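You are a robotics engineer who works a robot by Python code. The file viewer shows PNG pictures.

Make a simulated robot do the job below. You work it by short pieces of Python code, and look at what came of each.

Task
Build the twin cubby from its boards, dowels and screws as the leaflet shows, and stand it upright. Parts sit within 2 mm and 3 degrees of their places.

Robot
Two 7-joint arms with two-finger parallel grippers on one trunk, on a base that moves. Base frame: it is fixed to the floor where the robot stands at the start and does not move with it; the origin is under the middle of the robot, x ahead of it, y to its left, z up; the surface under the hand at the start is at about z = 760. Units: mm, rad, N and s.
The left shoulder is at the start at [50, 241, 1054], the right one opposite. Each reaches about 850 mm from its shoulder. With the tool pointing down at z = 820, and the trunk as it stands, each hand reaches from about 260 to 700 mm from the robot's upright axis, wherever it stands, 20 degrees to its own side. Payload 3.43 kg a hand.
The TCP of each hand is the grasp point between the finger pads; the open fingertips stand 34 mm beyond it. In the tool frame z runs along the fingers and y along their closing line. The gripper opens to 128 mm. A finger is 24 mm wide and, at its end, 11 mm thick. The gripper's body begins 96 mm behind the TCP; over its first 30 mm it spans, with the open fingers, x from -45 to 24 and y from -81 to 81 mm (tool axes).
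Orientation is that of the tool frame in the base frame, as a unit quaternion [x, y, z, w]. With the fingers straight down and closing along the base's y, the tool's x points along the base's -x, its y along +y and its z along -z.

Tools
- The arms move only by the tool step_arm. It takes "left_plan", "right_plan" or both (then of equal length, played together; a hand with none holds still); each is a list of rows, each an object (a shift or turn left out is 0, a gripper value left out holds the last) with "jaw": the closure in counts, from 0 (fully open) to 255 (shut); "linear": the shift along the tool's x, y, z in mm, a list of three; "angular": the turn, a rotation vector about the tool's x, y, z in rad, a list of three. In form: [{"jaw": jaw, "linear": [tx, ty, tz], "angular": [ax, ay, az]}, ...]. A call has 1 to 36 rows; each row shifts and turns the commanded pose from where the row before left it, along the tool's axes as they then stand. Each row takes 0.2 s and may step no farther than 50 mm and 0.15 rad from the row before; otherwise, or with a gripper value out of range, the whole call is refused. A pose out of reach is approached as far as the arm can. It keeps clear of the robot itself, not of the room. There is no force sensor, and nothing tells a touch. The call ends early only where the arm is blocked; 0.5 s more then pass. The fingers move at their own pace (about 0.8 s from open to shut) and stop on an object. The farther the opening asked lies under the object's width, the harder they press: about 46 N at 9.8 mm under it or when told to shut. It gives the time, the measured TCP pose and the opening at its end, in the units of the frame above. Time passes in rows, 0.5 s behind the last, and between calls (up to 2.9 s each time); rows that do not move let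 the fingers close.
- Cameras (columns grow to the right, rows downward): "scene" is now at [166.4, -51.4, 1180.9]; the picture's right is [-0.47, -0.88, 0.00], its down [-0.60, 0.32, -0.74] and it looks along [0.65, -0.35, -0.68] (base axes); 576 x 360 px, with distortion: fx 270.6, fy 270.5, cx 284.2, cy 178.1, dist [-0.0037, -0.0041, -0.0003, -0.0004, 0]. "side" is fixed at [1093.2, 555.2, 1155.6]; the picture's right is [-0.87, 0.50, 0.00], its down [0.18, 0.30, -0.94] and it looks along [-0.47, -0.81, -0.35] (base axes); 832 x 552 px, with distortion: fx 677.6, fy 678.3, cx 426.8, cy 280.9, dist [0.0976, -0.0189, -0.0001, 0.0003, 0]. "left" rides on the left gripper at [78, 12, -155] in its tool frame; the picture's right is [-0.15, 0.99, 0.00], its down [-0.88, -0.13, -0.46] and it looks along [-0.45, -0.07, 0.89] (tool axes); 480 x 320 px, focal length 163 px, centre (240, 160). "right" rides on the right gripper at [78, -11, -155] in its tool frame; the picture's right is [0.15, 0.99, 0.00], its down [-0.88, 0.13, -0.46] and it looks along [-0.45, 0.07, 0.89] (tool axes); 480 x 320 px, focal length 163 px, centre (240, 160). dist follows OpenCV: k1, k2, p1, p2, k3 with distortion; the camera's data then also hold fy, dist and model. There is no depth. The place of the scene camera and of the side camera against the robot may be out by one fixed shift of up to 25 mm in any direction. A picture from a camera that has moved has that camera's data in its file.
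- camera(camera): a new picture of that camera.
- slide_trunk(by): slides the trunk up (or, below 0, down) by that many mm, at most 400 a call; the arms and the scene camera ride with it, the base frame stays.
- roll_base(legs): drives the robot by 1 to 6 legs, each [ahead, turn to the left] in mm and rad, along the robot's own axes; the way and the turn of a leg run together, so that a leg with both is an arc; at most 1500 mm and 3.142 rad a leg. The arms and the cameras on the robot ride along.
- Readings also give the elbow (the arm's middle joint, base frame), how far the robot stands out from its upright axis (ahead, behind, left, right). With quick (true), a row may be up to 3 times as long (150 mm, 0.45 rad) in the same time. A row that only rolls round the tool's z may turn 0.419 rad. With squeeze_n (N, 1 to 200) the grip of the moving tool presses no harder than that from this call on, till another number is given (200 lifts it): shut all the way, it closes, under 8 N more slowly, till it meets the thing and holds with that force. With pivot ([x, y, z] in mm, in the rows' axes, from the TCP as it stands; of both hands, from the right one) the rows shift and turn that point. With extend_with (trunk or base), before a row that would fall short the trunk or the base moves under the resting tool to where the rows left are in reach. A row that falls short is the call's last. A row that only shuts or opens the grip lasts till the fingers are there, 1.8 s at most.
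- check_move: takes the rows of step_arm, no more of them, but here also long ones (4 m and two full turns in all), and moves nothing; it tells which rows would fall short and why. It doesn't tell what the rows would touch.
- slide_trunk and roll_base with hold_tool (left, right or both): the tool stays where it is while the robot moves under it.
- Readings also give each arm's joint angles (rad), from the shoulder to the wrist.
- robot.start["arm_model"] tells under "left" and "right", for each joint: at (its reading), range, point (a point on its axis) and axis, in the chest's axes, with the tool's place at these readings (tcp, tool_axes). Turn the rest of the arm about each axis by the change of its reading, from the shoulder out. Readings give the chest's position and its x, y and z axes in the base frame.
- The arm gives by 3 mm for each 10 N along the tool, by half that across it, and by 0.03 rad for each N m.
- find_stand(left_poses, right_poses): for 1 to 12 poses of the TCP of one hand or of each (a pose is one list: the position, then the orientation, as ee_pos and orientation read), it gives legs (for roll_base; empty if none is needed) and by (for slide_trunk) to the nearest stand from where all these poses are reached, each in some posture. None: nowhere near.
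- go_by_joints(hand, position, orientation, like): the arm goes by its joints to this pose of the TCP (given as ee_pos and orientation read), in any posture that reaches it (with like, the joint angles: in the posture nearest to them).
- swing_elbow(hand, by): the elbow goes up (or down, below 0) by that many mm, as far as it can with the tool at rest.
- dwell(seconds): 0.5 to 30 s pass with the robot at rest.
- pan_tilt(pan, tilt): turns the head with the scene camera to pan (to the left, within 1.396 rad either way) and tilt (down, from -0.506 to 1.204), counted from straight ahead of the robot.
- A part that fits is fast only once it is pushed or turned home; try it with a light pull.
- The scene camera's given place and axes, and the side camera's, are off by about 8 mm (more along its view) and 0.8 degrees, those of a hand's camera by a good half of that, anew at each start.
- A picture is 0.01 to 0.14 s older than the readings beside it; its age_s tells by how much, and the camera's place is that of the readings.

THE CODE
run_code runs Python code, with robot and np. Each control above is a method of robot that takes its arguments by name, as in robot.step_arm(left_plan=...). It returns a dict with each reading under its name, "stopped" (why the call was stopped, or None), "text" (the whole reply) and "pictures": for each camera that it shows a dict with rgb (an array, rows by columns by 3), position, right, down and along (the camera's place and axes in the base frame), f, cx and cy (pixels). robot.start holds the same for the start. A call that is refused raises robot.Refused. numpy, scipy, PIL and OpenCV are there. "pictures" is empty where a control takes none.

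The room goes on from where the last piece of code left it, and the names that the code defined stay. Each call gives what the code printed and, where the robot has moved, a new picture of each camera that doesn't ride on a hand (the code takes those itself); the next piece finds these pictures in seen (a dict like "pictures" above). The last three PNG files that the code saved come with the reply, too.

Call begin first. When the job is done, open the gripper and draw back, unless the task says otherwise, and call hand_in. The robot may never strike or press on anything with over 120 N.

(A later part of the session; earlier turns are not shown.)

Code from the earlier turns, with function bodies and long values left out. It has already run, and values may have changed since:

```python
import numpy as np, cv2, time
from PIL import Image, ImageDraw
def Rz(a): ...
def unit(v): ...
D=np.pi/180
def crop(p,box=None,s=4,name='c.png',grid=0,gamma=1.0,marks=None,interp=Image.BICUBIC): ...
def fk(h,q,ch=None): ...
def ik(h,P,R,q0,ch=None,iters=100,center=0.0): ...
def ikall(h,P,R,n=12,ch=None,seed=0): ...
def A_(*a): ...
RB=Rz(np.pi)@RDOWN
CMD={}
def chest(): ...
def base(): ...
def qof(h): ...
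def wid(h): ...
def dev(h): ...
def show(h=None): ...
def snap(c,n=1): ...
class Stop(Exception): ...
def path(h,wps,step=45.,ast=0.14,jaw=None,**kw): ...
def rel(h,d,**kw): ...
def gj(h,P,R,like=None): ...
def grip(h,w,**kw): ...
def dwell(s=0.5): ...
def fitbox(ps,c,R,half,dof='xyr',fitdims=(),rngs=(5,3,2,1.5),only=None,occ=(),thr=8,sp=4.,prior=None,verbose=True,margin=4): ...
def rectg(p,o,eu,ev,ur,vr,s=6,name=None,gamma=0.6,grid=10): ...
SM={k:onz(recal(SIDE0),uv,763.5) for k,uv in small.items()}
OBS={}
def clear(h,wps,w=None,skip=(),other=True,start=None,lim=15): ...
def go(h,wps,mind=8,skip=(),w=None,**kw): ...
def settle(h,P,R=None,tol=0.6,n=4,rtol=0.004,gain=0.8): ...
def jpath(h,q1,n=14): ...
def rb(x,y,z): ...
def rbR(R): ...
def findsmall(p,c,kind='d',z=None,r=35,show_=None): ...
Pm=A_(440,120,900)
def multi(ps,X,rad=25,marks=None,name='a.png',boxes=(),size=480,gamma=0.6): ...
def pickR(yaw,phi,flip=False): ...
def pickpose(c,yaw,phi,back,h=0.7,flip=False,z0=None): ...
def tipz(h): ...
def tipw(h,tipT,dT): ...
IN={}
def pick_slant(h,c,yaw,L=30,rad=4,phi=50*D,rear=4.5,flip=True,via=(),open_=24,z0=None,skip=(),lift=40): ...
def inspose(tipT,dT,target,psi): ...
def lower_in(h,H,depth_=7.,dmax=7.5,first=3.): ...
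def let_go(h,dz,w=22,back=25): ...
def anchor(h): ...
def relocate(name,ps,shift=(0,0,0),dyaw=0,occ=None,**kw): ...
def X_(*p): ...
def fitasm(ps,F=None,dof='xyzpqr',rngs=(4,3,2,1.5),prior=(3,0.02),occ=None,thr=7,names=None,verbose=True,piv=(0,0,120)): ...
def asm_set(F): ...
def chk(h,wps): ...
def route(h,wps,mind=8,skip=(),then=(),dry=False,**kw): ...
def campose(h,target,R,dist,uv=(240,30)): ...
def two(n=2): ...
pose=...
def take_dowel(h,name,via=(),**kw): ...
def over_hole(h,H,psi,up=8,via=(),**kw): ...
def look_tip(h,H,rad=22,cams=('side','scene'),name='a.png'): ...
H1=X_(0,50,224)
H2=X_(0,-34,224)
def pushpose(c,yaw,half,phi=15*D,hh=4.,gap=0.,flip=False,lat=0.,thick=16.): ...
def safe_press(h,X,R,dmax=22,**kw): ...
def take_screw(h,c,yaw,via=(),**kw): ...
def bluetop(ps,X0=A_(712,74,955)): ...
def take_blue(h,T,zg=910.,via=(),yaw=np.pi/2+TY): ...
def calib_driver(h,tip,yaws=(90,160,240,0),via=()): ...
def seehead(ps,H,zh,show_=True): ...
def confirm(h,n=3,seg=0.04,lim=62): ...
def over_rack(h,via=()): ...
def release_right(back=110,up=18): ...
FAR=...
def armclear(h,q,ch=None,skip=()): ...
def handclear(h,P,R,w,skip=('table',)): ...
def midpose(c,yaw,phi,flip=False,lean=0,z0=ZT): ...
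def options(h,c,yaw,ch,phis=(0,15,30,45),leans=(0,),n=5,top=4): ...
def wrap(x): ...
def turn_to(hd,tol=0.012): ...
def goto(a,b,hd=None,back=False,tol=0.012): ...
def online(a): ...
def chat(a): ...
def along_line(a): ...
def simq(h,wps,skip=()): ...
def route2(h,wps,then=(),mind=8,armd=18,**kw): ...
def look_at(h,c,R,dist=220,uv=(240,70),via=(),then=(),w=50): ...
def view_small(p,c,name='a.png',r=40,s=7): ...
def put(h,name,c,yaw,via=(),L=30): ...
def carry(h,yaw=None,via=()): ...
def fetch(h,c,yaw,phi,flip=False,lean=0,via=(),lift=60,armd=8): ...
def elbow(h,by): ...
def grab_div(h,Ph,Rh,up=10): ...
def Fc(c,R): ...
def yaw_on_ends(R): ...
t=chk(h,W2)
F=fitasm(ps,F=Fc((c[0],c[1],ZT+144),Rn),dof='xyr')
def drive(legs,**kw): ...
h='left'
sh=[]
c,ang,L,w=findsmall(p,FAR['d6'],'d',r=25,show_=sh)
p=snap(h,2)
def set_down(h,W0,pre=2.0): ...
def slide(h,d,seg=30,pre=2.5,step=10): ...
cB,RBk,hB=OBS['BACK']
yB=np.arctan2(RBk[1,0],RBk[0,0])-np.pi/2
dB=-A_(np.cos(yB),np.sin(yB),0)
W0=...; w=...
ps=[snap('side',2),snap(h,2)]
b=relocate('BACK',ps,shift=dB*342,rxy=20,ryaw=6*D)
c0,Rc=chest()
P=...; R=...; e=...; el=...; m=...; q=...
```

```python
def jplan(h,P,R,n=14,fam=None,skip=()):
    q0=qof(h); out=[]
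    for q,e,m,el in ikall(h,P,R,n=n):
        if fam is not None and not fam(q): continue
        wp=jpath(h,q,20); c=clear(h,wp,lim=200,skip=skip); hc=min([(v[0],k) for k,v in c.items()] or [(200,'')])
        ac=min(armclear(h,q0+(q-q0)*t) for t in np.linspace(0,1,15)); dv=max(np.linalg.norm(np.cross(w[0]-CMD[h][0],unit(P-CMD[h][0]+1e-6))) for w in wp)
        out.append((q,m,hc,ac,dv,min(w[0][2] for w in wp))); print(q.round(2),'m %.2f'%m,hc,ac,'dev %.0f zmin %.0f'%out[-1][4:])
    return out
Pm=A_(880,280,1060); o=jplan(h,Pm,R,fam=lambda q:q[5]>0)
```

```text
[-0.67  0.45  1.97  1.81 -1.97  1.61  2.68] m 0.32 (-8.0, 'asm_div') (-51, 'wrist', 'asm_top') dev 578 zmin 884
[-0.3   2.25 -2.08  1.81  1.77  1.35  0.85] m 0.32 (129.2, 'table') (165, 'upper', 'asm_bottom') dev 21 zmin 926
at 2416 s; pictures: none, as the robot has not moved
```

```python
gj(h,Pm,R,like=o[1][0]); anchor(h); show(h)
drive([[80,0]]); anchor(h)
Rl=pickR(-45*D,35*D,flip=True); Pl=campose(h,A_(1037,-61,763.5),Rl,225,uv=(240,90)); print(Pl)
route2(h,[(A_(960,60,960),Rl),(Pl,Rl)],mind=12)
p=snap(h,3); sh=[]; c,ang,L,w=findsmall(p,FAR['d5'],'d',r=28,show_=sh); print(c,ang/D,L,w); view_small(p,FAR['d5'],s=6)
```

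```text
left p [ 880.8  279.7 1060. ] x [-0.45  0.46 -0.76] z [ 0.54 -0.54 -0.65] w 49.8 q [-0.24  2.27 -2.09  1.81  1.74  1.3   0.84] elb [ 626.  211. 1400.] dev [0. 0. 0.] [0. 0. 0.]mrad
base [137.81 214.53  -1.57] 
[1033.06  -77.31  855.7 ]
Traceback (most recent call last):
  File "code207", line 4, in <module>
    route2(h,[(A_(960,60,960),Rl),(Pl,Rl)],mind=12)
    ~~~~~~^^^^^^^^^^^^^^^^^^^^^^^^^^^^^^^^^^^^^^^^^
  File "code170", line 16, in route2
    if w is None: route(h,wps,then=then,mind=mind)
                  ~~~~~^^^^^^^^^^^^^^^^^^^^^^^^^^^
Stop: [('left hand would fall short: row 10 (row 10: joint 1 at its end (1 is at the shoulder); short by 22.0 mm and 0.0 rad; another posture of the arm reaches the last pose; wit', {}), ('left hand would fall short: row 24, 25, 26 (row 24: joint 7 at its end (1 is at the shoulder); short by 6.0 mm and 0.192 rad; another posture of the arm reaches the last ', {})]
at 2420 s; pictures: scene, side
```

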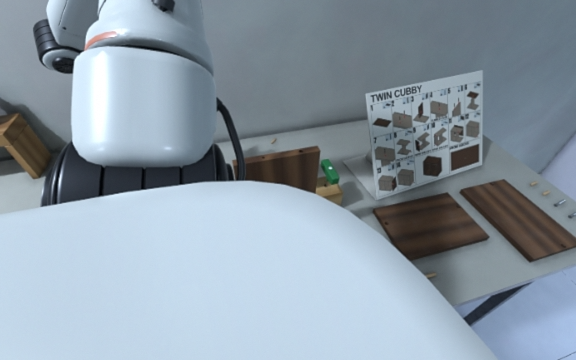

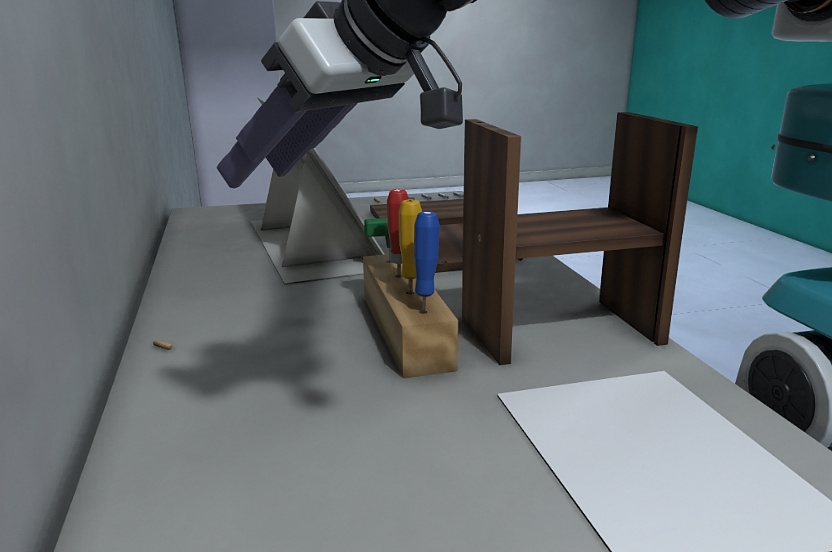

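```python
P,R=pickpose(A_(1037,-61,0),-45*D,50*D,10.5,flip=True)
elbow(h,-120)
route2(h,[(A_(950,60,950),R),(P+[0,0,75],R)],then=[(P,R)],mind=12)
p=snap(h,3); sh=[]; c,ang,L,w=findsmall(p,FAR['d5'],'d',r=28,show_=sh); print(c,ang/D,L,w)
sd=snap('side',3); print(findsmall(sd,FAR['d5'],'d',r=28,show_=sh))
Image.fromarray(np.hstack([view_small(p,FAR['d5'],None,s=6),view_small(sd,FAR['d5'],None,s=6)])).save('a.png')
```

```text
elbow [ 660.   48. 1280.] [-1.1   2.07 -1.79  1.81  2.14  1.8   1.03] 
arm (58, 'fore', 'blue') now (110, 'fore', 'blue') q [-0.78  1.75 -0.74  1.02  1.7   0.46  0.94]
[1037.15  -60.1   763.5 ] -44.956002918184275 35.00265498153099 8.316222439097851
(array([1037.4 ,  -60.35,  763.5 ]), np.float64(-0.9011960731324717), np.float64(37.869410548068885), np.float64(11.688978523050455))
at 2425 s; pictures: scene, side, a.png
```

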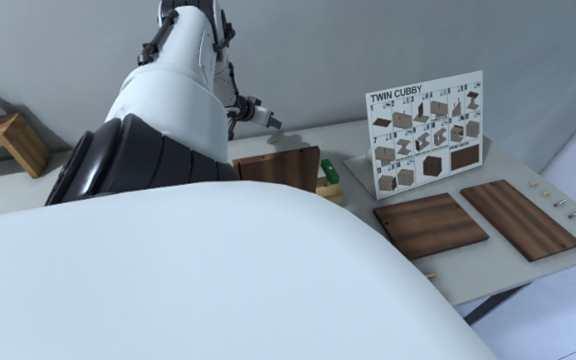

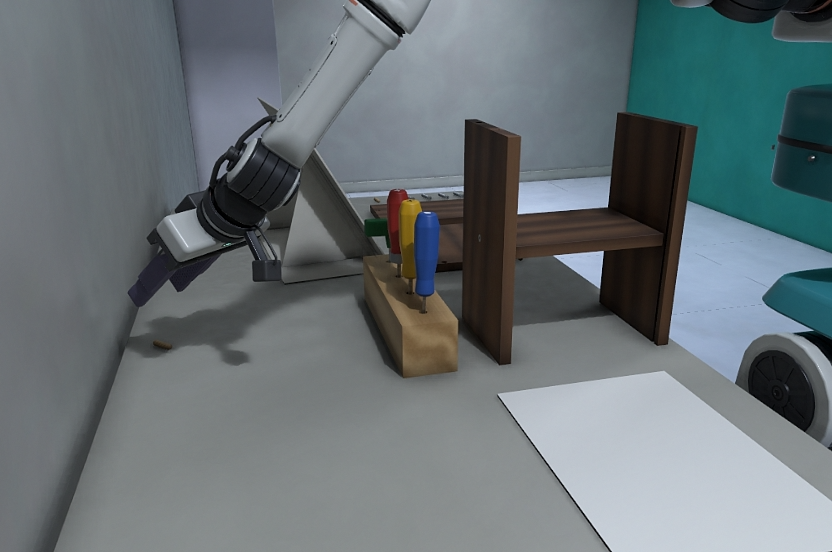

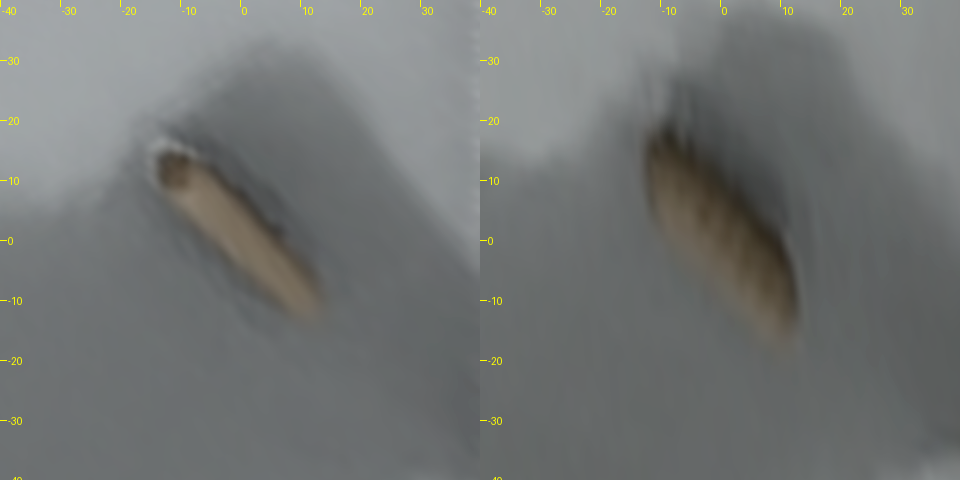

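```python
grip(h,24); anchor(h); print(chk(h,[(P,R)]),simq(h,[(P,R)]))
pick_slant(h,A_(1037.2,-60.2,763.5),-45*D); anchor(h); assert 4<wid(h)<9
route2(h,[(A_(960,50,950),R),(A_(830,120,1130),R)],mind=12); show(h)
o=jplan(h,rb(330,420,1140),rbR(inspose(*IN[h][:2],A_(0,0,0),-70*D)[1]))
```

```text
every row is in reach (58, 'fore', 'blue')
picked w 6.0 6.0 tipT [-6.3  0.  51.1] [-0.65 -0.    0.76]
arm (105, 'fore', 'blue') now (127, 'upper', 'asm_bottom') q [-0.72  2.54 -1.94  2.1   1.85  1.52  1.  ]
left p [ 830.6  120.9 1131.3] x [-0.45  0.45 -0.77] z [ 0.55 -0.54 -0.64] w 6.0 q [-0.72  2.54 -1.94  2.1   1.85  1.52  1.  ] elb [ 571.    8. 1408.] dev [0. 0. 0.] [0. 0. 0.]mrad
[ 0.72  2.02 -0.71  1.81 -0.55  1.37 -1.36] m 0.55 (-7.8, 'asm_top') (52, 'wrist', 'asm_top') dev 103 zmin 1043
[ 1.2   1.86 -0.97  1.81 -0.76  1.52 -1.17] m 0.49 (-7.7, 'asm_top') (38, 'wrist', 'asm_top') dev 121 zmin 1052
[ 1.01  1.9  -0.85  1.81  2.45 -1.47  1.91] m 0.42 (-16.2, 'red') (64, 'wrist', 'blue') dev 239 zmin 902
[ 1.77  1.8  -1.4   1.81 -0.88  1.63 -1.06] m 0.38 (-7.7, 'asm_top') (26, 'wrist', 'asm_top') dev 137 zmin 1065
[ 2.44  0.1   1.93  1.81 -2.17 -1.74  0.35] m 0.27 (-15.1, 'yellow') (-32, 'wrist', 'asm_top') dev 573 zmin 935
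[-0.49  1.3   1.06  1.81 -1.02  1.81 -0.93] m 0.20 (-8.0, 'asm_top') (-57, 'wrist', 'asm_top') dev 192 zmin 990
[-0.47  1.3   1.04  1.81  2.11 -1.82  2.21] m 0.19 (-33.1, 'rack') (-54, 'wrist', 'asm_top') dev 347 zmin 792
at 2437 s; pictures: scene, side
```

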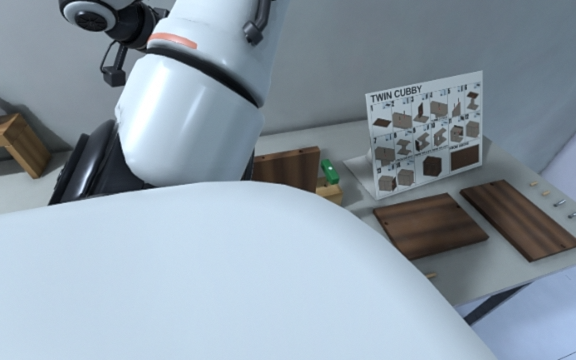

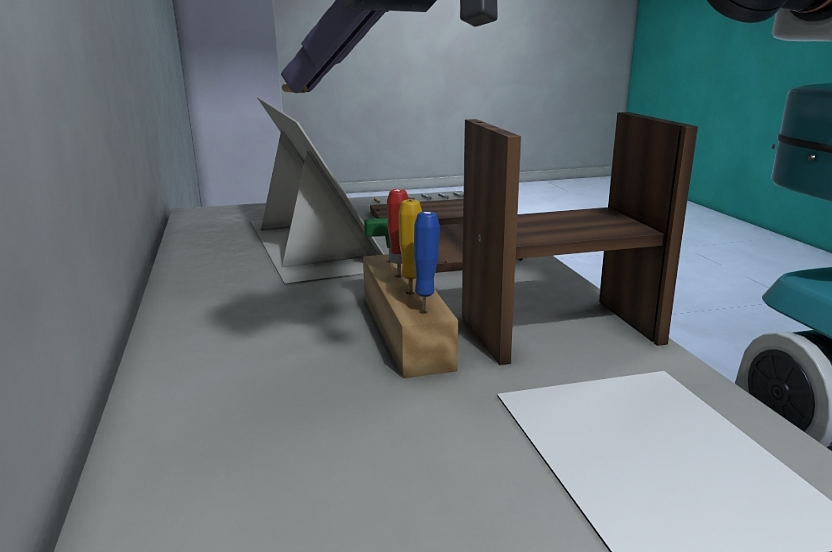

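```python
drive([[base()[1]-0,0]]); turn_to(0.); drive([[75-base()[0],0]]); robot.pan_tilt(pan=0,tilt=0.8); dwell(); anchor('left'); anchor('right'); show()
Ri=inspose(*IN[h][:2],A_(0,0,0),-85*D)[1]; Pm=A_(400,330,1150)
o=jplan(h,Pm,Ri,fam=lambda q:q[5]>0 and q[4]<0)
```

```text
base [136.42   1.18  -1.56] 
base [138.12   0.73  -0.  ] 
base [77.34  2.13 -0.  ] 
left p [ 168.1  691.5 1130.1] x [-0.46 -0.45 -0.77] z [ 0.54  0.54 -0.64] w 6.0 q [-0.72  2.54 -1.94  2.1   1.84  1.52  0.99] elb [ 278.  436. 1407.] dev [0. 0. 0.] [0. 0. 0.]mrad
right p [ 208.8 -480.7  930.8] x [ 0.01 -0.94 -0.34] z [-0.    0.34 -0.94] w 49.8 q [ 0.47  2.3  -1.42  2.1  -0.74  0.8   0.89] elb [  42. -486. 1390.] dev [0. 0. 0.] [0. 0. 0.]mrad
t 2446.9 base [76.93  2.12 -0.  ] chestz 1217.3 stopped None
[ 0.51  1.92 -0.37  1.96 -0.56  1.39 -1.29] m 0.55 (174.6, 'asm_bottom') (281, 'upper', 'asm_bottom') dev 112 zmin 1028
[ 1.52  1.66 -1.14  1.96 -0.78  1.59 -1.04] m 0.42 (179.4, 'asm_bottom') (281, 'upper', 'asm_bottom') dev 110 zmin 1048
[ 1.89  1.65 -1.49  1.96 -0.81  1.61 -1.02] m 0.40 (177.0, 'asm_bottom') (281, 'upper', 'asm_bottom') dev 113 zmin 1054
[-0.18  1.43  0.67  1.96 -0.88  1.71 -0.93] m 0.30 (146.9, 'asm_bottom') (234, 'wrist', 'table') dev 145 zmin 999
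at 2447 s; pictures: scene, side
```

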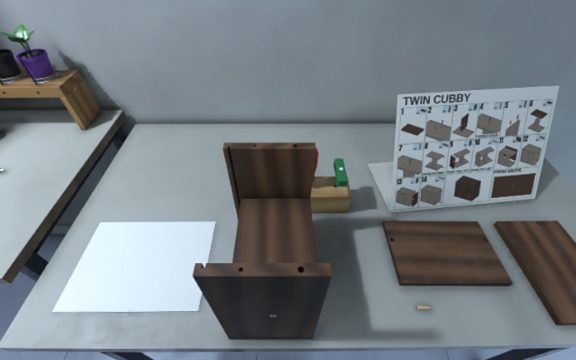

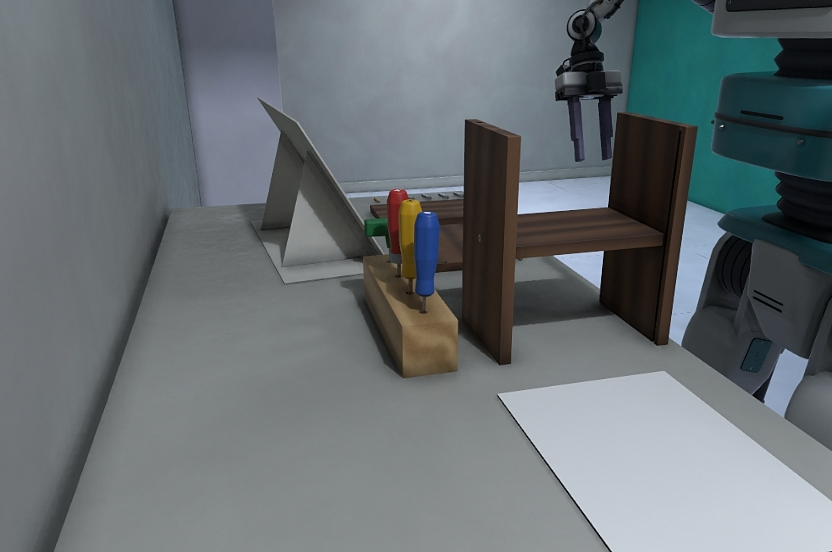

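```python
gj(h,Pm,Ri,like=o[1][0]); anchor(h)
ps=two(2); F=fitasm(ps,dof='xyr'); asm_set(F); H1=X_(144,45,8); H2=X_(144,45,232); print(H1,H2)
P,R=over_hole(h,H1,-95*D,via=[(A_(395,150,1160),None)]); anchor(h); show(h)
ps=look_tip(h,H1); t,d=tipw(h,*IN[h][:2]); print(t-H1)
```

```text
Traceback (most recent call last):
  File "code211", line 1, in <module>
    gj(h,Pm,Ri,like=o[1][0]); anchor(h)
    ~~^^^^^^^^^^^^^^^^^^^^^^
Refused: it found no way there; nothing moved
at 2447 s; pictures: scene, side
```

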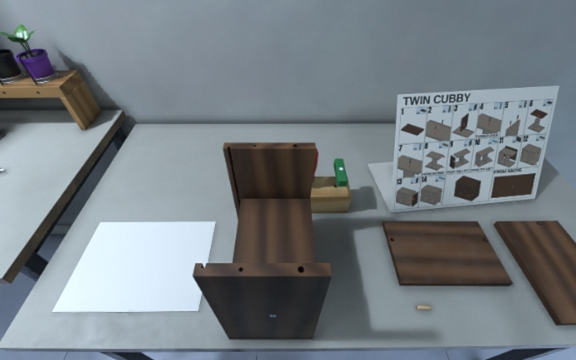

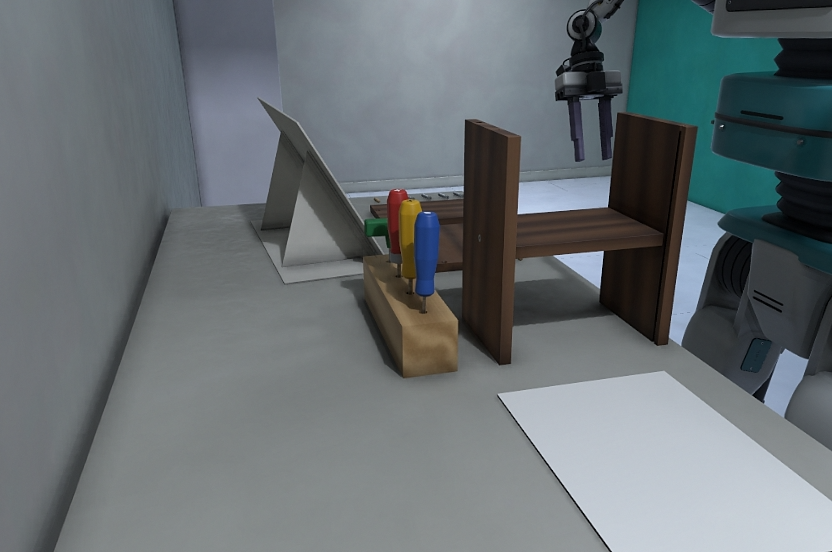

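```python
Pm=A_(380,400,1000); o=jplan(h,Pm,Ri,fam=lambda q:q[5]>0 and q[4]<0 and q[0]>0)
o.sort(key=lambda x:-x[1])
for oo in o:
    if oo[2][0]<60: continue
    try: gj(h,Pm,Ri,like=oo[0]); break
    except robot.Refused as e: print(e)
anchor(h); show(h)
ps=two(2); F=fitasm(ps,dof='xyr'); asm_set(F); H1=X_(144,45,8); H2=X_(144,45,232); print(H1,H2)
P,R=over_hole(h,H1,-95*D,via=[(A_(395,250,1160),None)]); anchor(h); show(h)
ps=look_tip(h,H1); t,d=tipw(h,*IN[h][:2]); print(t-H1)
```

```text
[ 0.92  1.84 -1.19  1.87 -0.75  1.27 -1.65] m 0.65 (199.3, 'table') (276, 'wrist', 'table') dev 115 zmin 993
[ 0.36  1.96 -0.82  1.87 -0.53  1.14 -1.84] m 0.61 (198.5, 'table') (281, 'upper', 'asm_bottom') dev 92 zmin 993
[ 1.6   1.82 -1.71  1.87 -0.91  1.4  -1.53] m 0.61 (197.9, 'table') (265, 'wrist', 'table') dev 135 zmin 991
it found no way there; nothing moved
it found no way there; nothing moved
it found no way there; nothing moved
left p [ 168.1  691.5 1130.1] x [-0.46 -0.45 -0.77] z [ 0.54  0.54 -0.64] w 6.0 q [-0.72  2.54 -1.94  2.1   1.84  1.52  0.99] elb [ 278.  436. 1407.] dev [0. 0. 0.] [0. 0. 0.]mrad
fitasm n [455, 366] med 0.12 inl 0.97 dx [-0.1 -0.1 -0. ]
[ 386.98  -22.18 1047.5 ] [ 610.97  -20.25 1047.5 ]
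Traceback (most recent call last):
  File "code212", line 9, in <module>
    P,R=over_hole(h,H1,-95*D,via=[(A_(395,250,1160),None)]); anchor(h); show(h)
        ~~~~~~~~~^^^^^^^^^^^^^^^^^^^^^^^^^^^^^^^^^^^^^^^^^^
  File "code115", line 3, in over_hole
    route(h,list(via)+[(P+[0,0,60],R)],then=[(P-[0,0,15],R)],**kw)
    ~~~~~^^^^^^^^^^^^^^^^^^^^^^^^^^^^^^^^^^^^^^^^^^^^^^^^^^^^^^^^^
Stop: [('left hand would fall short: row 2, 3, 4, 5, 6, 7, 8, 9, 10, 11, 12, 13, 14, 15, 16, 18, 19, 20, 21, 22, 23, 24, 25, 26, 27, 28, 29 (row 2: joint 1, 2 at its end (1 is at ', {}), ('left hand would fall short: row 1, 2, 3, 4, 5, 6, 7, 8, 9, 10, 11, 12, 13, 14, 15, 16, 17, 18, 19, 20, 21, 22, 23, 24, 25, 26 (row 1: joint 1, 2 at its end (1 is at the s', {})]
at 2447 s; pictures: scene, side
```

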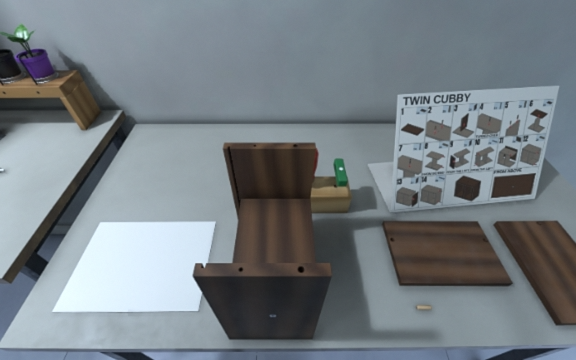

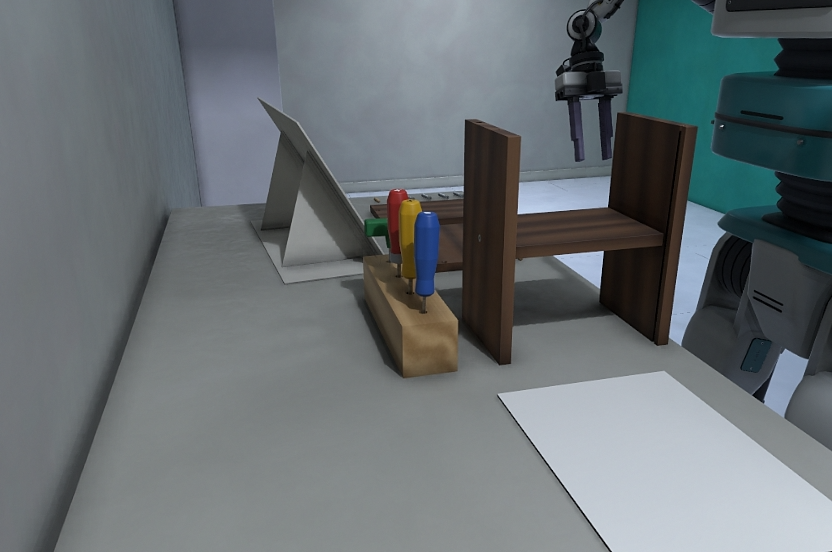

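```python
def hops(h,q1,n=4):
    q0=qof(h)
    for i in range(1,n+1):
        q=q0+(np.array(q1)-q0)*i/n; P,R=fk(h,q)
        gj(h,P,R,like=q); print(i,qof(h).round(2),pose(h)[0].round(0))
    anchor(h)
hops(h,o[0][0],4)
```

```text
1 [-0.26  2.36 -1.76  2.04  1.17  1.43  0.34] [ 234.  539. 1026.]
2 [ 0.12  2.19 -1.57  1.99  0.54  1.39 -0.33] [ 267.  400. 1025.]
3 [ 0.51  2.01 -1.37  1.92 -0.1   1.33 -1.  ] [ 277.  354. 1008.]
4 [ 0.91  1.83 -1.18  1.87 -0.76  1.27 -1.66] [ 382.  399. 1001.]
at 2454 s; pictures: scene, side
```

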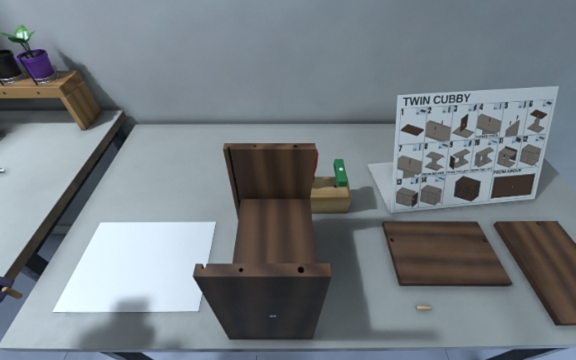

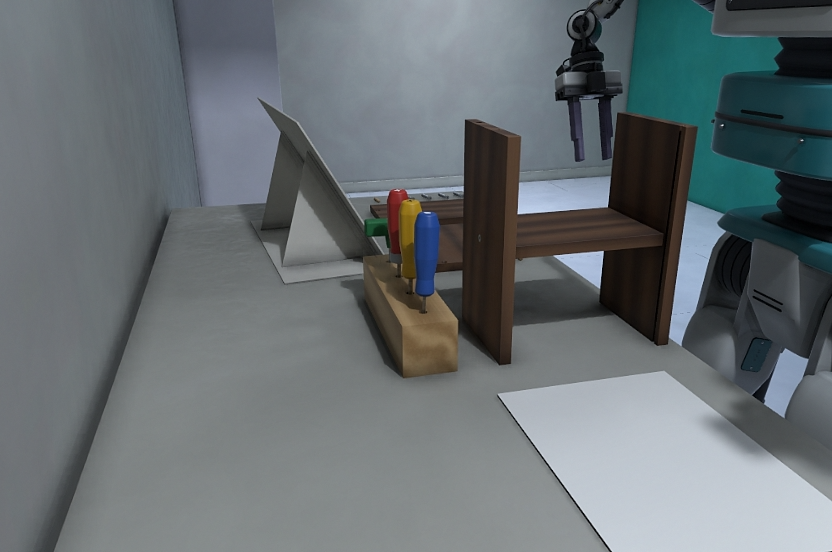

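```python
P,R=over_hole(h,H1,-95*D,via=[(A_(395,250,1160),None)]); anchor(h); show(h)
ps=look_tip(h,H1); t,d=tipw(h,*IN[h][:2]); print(t-H1)
```

```text
left p [ 389.2    4.9 1098.4] x [-0.07 -0.76  0.64] z [-0.06 -0.64 -0.77] w 6.0 q [ 1.3   0.7  -1.03  2.25 -1.41  1.29 -0.14] elb [ 365.  429. 1161.] dev [0. 0. 0.] [0. 0. 0.]mrad
[-0.21 -0.7   7.63]
at 2460 s; pictures: scene, side, a.png
```

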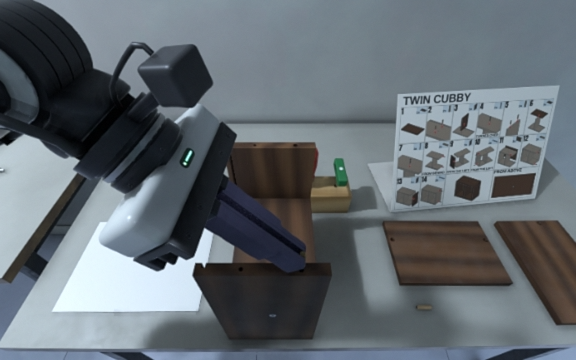

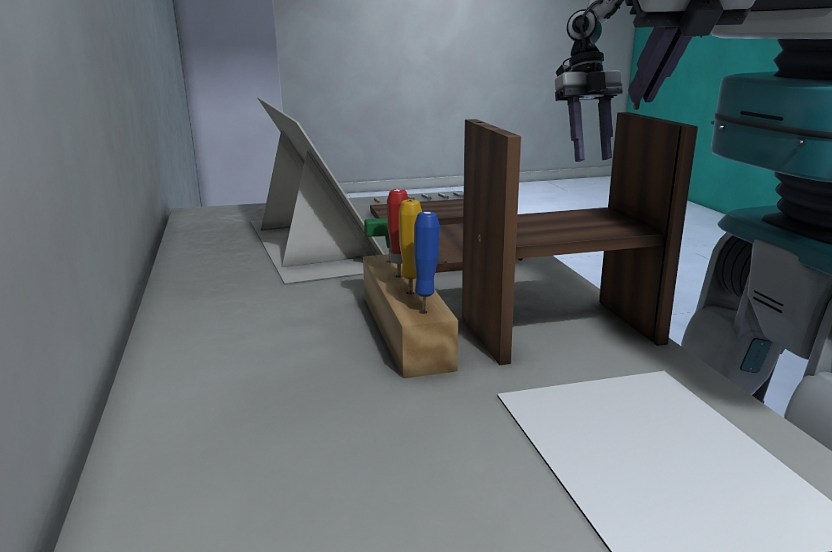

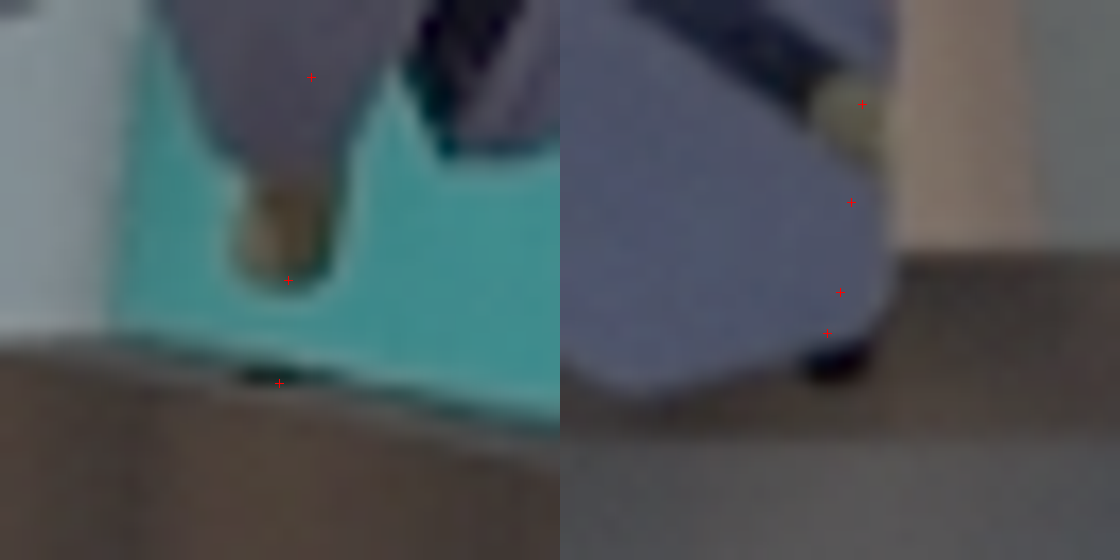

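```python
e,dz=lower_in(h,H1+[-0.3,-0.5,1.0],depth_=6.5,dmax=7.5)
assert e[2]<-4
let_go(h,dz); anchor(h); rel(h,(0,30,15))
ps=two(2); F=fitasm(ps,dof='xyr'); asm_set(F); H1=X_(144,45,8); multi(ps,H1+[0,0,12],25,marks=[H1,H1+[0,0,23],H1+[0,0,10]],name='b.png',size=500)
```

```text
tip-H [-0.   0.3  3.6] dev [0.  0.4 0.5] [-1.  1. -0.] w 6.0
[[0.3, 0.9, 2.0, 0.8], [-0.2, 0.7, -0.7, -0.1], [0.1, -1.2, -3.2, -0.8], [0.2, -1.2, -3.5, 0.6], [0.1, -0.5, -3.9, 1.9], [0.0, 0.7, -3.8, 3.8], [0.7, 1.0, -4.9, 4.5], [-0.1, 0.7, -5.0, 6.1], [0.1, -1.0, -7.3, 5.5]]
fitasm n [446, 301] med 0.12 inl 0.93 dx [ 0.  0. -0.]
at 2468 s; pictures: scene, side, b.png
```

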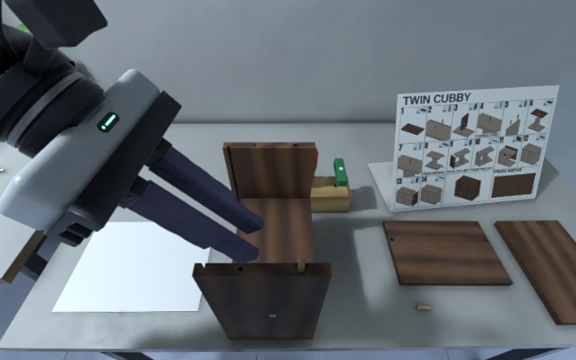

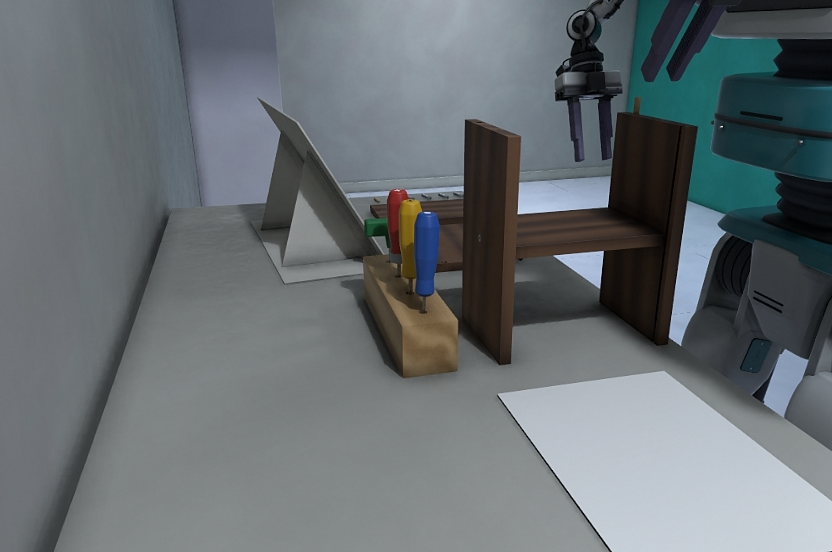

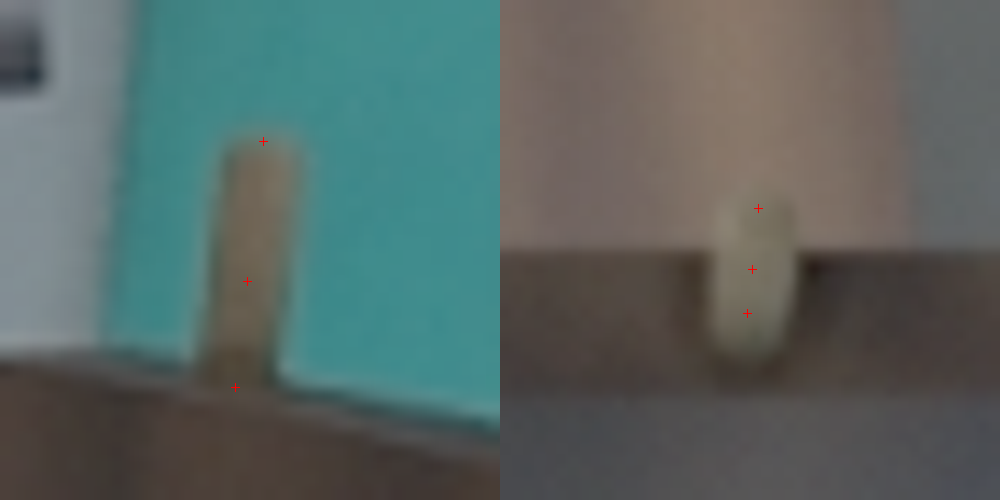

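```python
def press_dowel(h,H,Rp,proud=23.3,dmax=21.5):
    anchor(h); rel(h,(0,0,15)); grip(h,0)
    route(h,[(H+[0,0,proud+34+25],Rp)],then=[(H+[0,0,20],Rp)]); anchor(h)
    safe_press(h,H+[0,0,proud],Rp,dmax=dmax,n=24); anchor(h); rel(h,(0,0,20)); anchor(h)
def see_proud(Hs_,name='a.png'):
    p=snap('side',4); ps=two(1); F=fitasm(ps,dof='xyr',verbose=False); asm_set(F); I=[]
    for Hh in Hs_:
        X=X_(*Hh); u=unit(np.cross(X-p['position'],[0,0,1])); I.append(rectg(p,X,u,(0,0,1),(-12,12),(-6,18),s=16,gamma=0.7,grid=2))
    Image.fromarray(np.hstack(I)).save(name); print(X_(0,0,120))
Rp=Rz(-95*D)@RB
press_dowel(h,H1,Rp); see_proud([(144,45,8)]); show(h)
```

```text
press [[5.8, 1.7], [2.2, 0.6], [1.0, 1.9], [0.5, 3.9], [0.4, 6.3], [-0.3, 8.1], [-1.3, 9.6], [-2.6, 10.8], [-4.6, 11.3], [-5.2, 13.2], [-7.1, 13.8], [-7.3, 16.1], [-9.8, 16.1], [-10.9, 17.5], [-12.4, 18.5], [-12.3, 21.1], [-13.6, 22.3]] xy [ 1.  -0.7]
[498.58  23.72 903.5 ]
left p [ 386.8  -22.6 1137.1] x [-0.08 -1.   -0.  ] z [ 0.  0. -1.] w 0.1 q [ 1.89  0.16 -1.36  1.83 -1.2   1.73  0.09] elb [ 415.  270. 1320.] dev [0. 0. 0.] [0. 0. 0.]mrad
at 2484 s; pictures: scene, side, a.png
```

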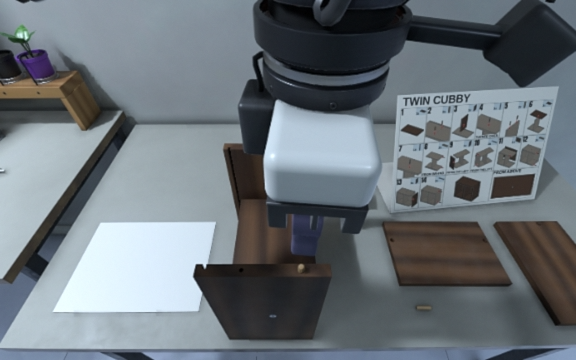

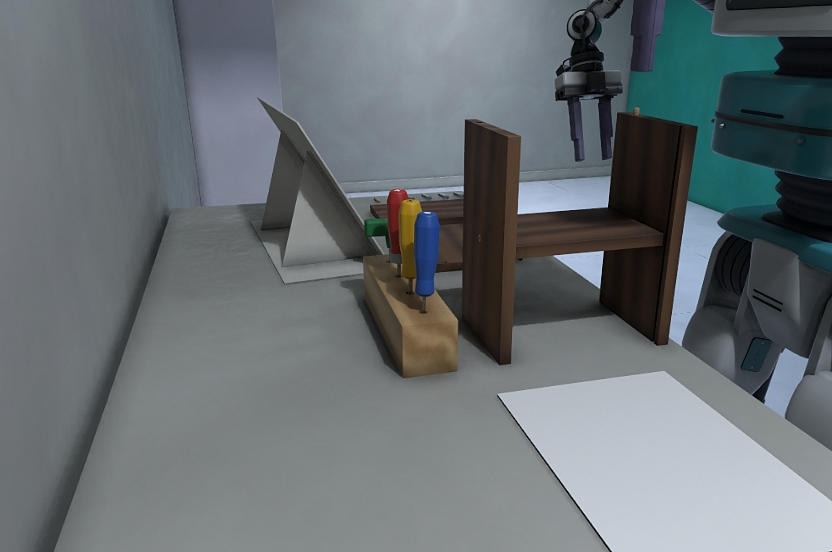

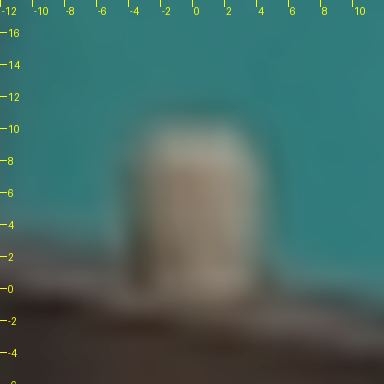

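```python
OBS['dw1']=(X_(149,45,8),np.eye(3),A_(4,4,5))
route2('left',[(A_(420,330,1130),Rz(-70*D)@RB)])
h='right'; anchor(h); SM['d6']=(A_(438.2,-291.5,763.5),89.7*D)
take_dowel(h,'d6',via=[(A_(380,-400,900),None)]); anchor(h); assert 4<wid(h)<9
H2=X_(144,45,232)
P,R=over_hole(h,H2,80*D,via=[(A_(480,-300,1150),None)]); anchor(h); show(h)
ps=look_tip(h,H2); t,d=tipw(h,*IN[h][:2]); print(t-H2)
```

```text
arm (213, 'wrist', 'dw1') now (281, 'upper', 'asm_bottom') q [ 1.78  1.27 -1.29  2.08 -1.26  1.95 -0.34]
picked w 5.9 5.9 tipT [-6.9  0.  52.5] [-0.63  0.    0.78]
right p [ 605.5  -46.6 1101.6] x [0.13 0.77 0.63] z [ 0.11  0.62 -0.78] w 5.9 q [ 1.16  0.44 -0.7   1.56 -1.69  1.61 -0.48] elb [ 394. -357. 1119.] dev [0. 0. 0.] [0. 0. 0.]mrad
[-0.73  0.83  8.87]
at 2511 s; pictures: scene, side, a.png
```

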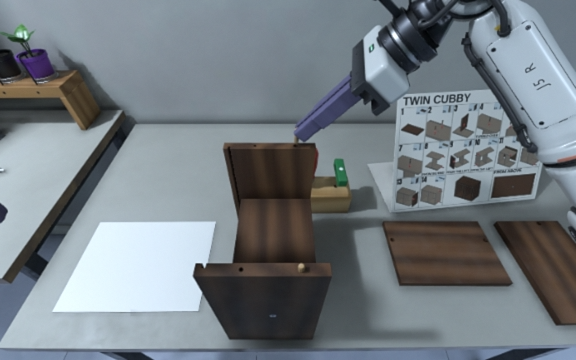

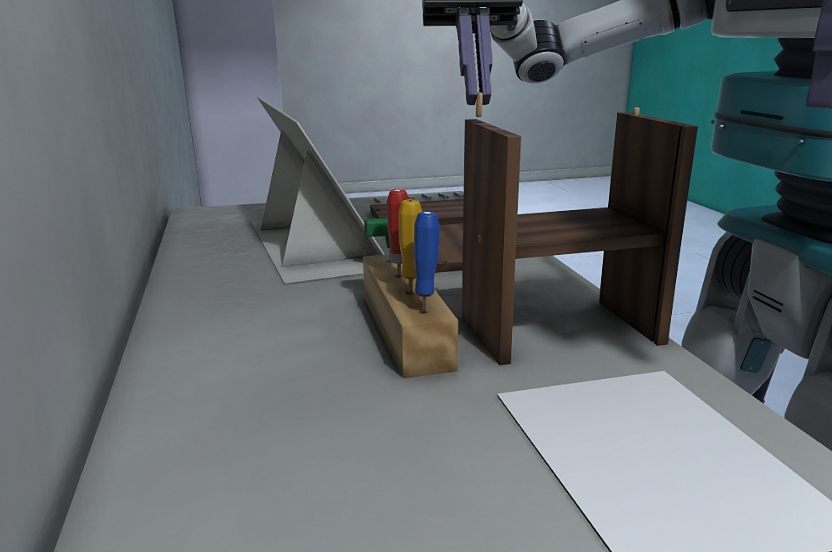

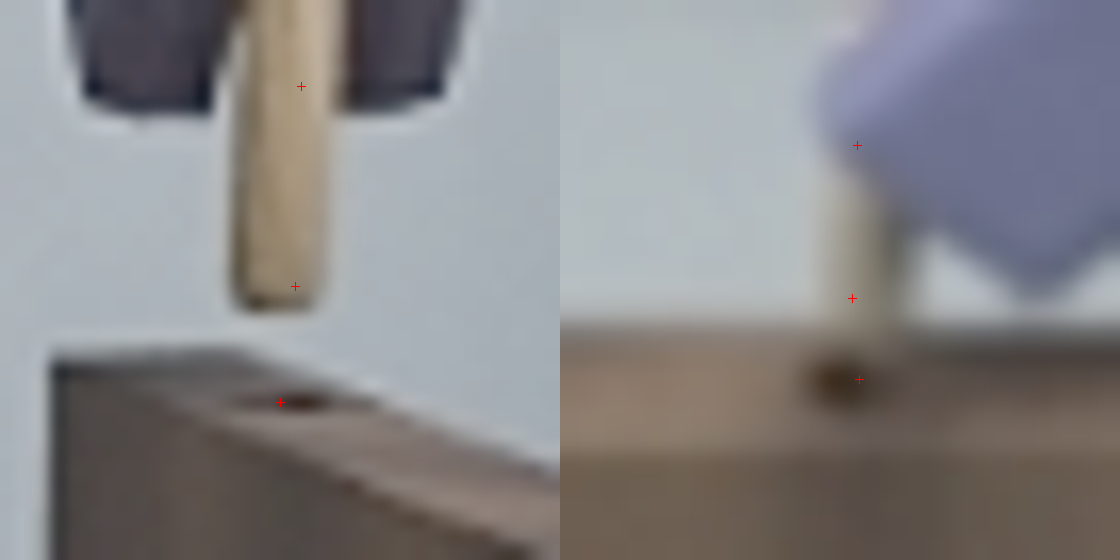

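```python
e,dz=lower_in(h,H2+[-1.1,2.3,2.0],depth_=6.5,dmax=7.5)
assert e[2]<-4
let_go(h,dz); anchor(h); rel(h,(0,-30,15))
ps=two(2); F=fitasm(ps,dof='xyr'); asm_set(F); H2=X_(144,45,232); multi(ps,H2+[0,0,12],25,marks=[H2,H2+[0,0,23],H2+[0,0,10]],name='b.png',size=400)
```

```text
tip-H [-0.1  0.6  2.3] dev [-1.9  0.7 -0.7] [ 2. -1. -2.] w 5.9
[[1.4, 1.1, 1.5, 0.3], [0.1, -0.2, -0.3, 0.3], [0.7, 0.3, -2.7, -0.3], [0.7, 0.0, -3.3, 0.7], [0.4, -1.0, -2.0, 3.8], [1.4, -0.1, -7.5, 0.2]]
fitasm n [441, 386] med 0.11 inl 0.97 dx [ 0.  -1.5 -1.2]
at 2519 s; pictures: scene, side, b.png
```

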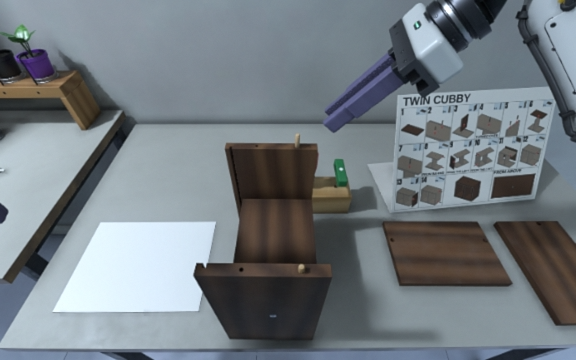

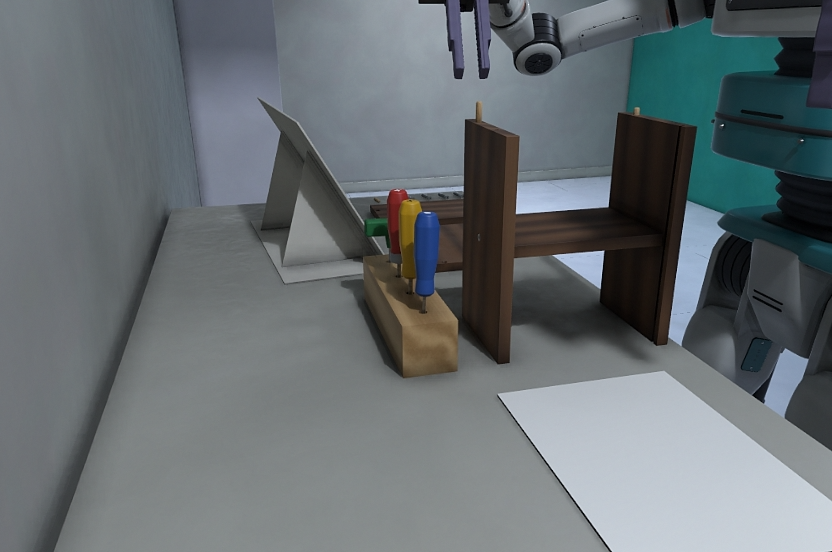

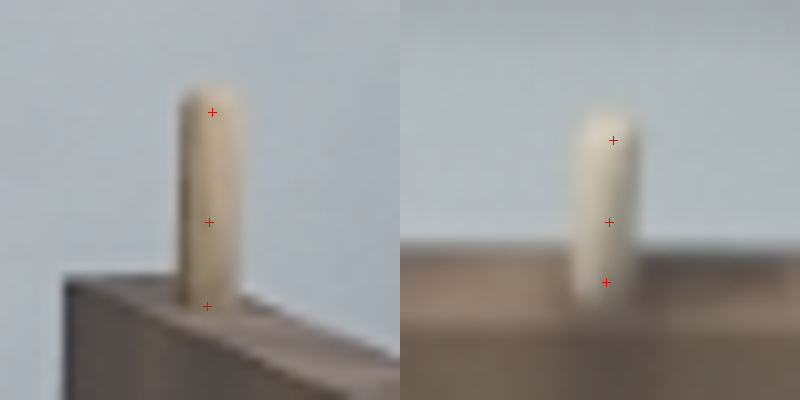

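```python
press_dowel(h,H2,Rz(90*D)@RB,proud=26.0); see_proud([(144,45,8),(144,45,232)]); show(h)
```

```text
press [[4.1, -1.2], [2.5, -0.3], [0.8, 0.5], [1.1, 3.3], [-0.3, 4.4], [-0.8, 6.4], [-2.2, 7.5], [-3.1, 9.1], [-5.3, 9.4], [-5.4, 11.8], [-6.7, 13.0], [-7.9, 14.3], [-10.2, 14.5], [-10.5, 16.7], [-11.6, 18.1], [-12.0, 20.2], [-12.7, 22.0]] xy [1.3 3. ]
[498.69  22.34 903.5 ]
right p [ 610.4  -22.4 1140.8] x [0. 1. 0.] z [ 0.  0. -1.] w 0.0 q [ 1.83  0.09 -1.46  1.   -1.42  1.82 -0.62] elb [ 426. -246. 1297.] dev [0. 0. 0.] [0. 0. 0.]mrad
at 2535 s; pictures: scene, side, a.png
```

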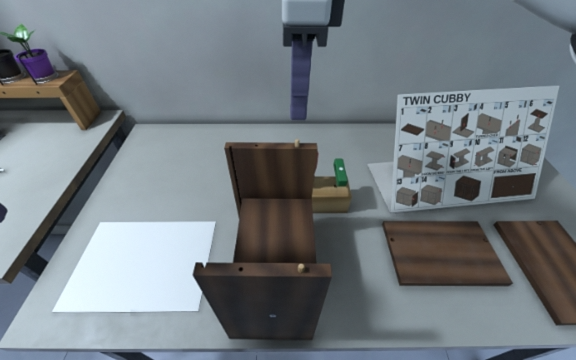

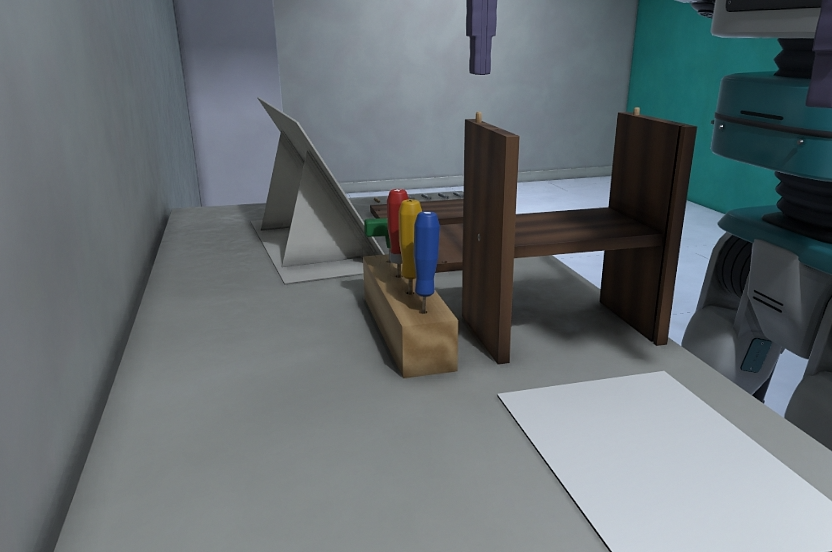

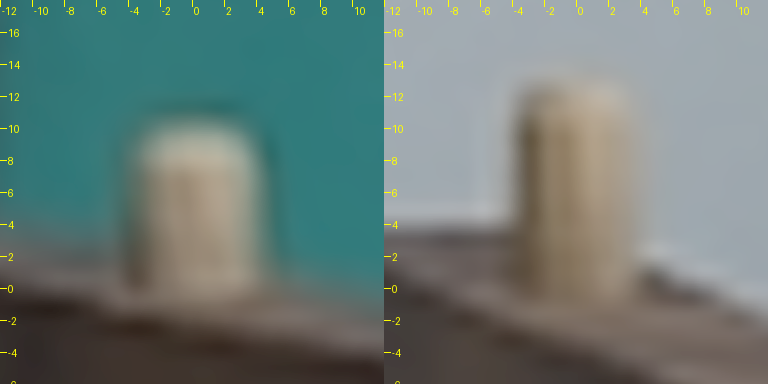

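```python
def hard_press(h,X,R,dmax=24.3,above=6,hold=2,wig=0.0,axis=(0,1,0),skip=()):
    X=np.array(X,float); Pp=X-R[:,2]*34
    go(h,[(Pp+[0,0,above+10],R),(Pp+[0,0,above],R)],mind=3,skip=skip); settle(h,Pp+[0,0,above],R,tol=1.0,n=3); anchor(h); log=[]
    try:
        for i in range(40):
            dz=dev(h)[0][2]; s=min(3.0,dmax-dz)
            if s<0.6:
                if hold<=0: break
                hold-=1
                if wig:
                    a=np.array(axis,float)*wig; P0=CMD[h][0]; path(h,[(P0+a,None),(P0-a,None),(P0,None)],step=3)
                else: dwell(0.5)
            else: rel(h,(0,0,-s))
            log.append((round((tipz(h)-X)[2],1),round(dev(h)[0][2],1)))
    except Stop as e:
        if 'blocked' not in str(e): raise
        log.append((99,99))
    print(np.array(log).tolist()); rel(h,(0,0,dev(h)[0][2]+25),step=12); anchor(h)
hard_press(h,X_(156.5,45,232),Rz(90*D)@RB); see_proud([(144,45,8),(144,45,232)])
```

```text
[[0.5, -1.6], [0.0, 0.9], [-0.1, 3.8], [0.9, 7.8], [0.8, 10.7], [0.0, 12.9], [-0.1, 15.8], [-0.2, 18.7], [-0.3, 21.6], [-1.1, 23.5], [-2.2, 23.2], [-2.4, 24.1], [-2.5, 24.0], [-2.6, 23.9]]
[498.94  22.3  903.5 ]
at 2545 s; pictures: scene, side, a.png
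```

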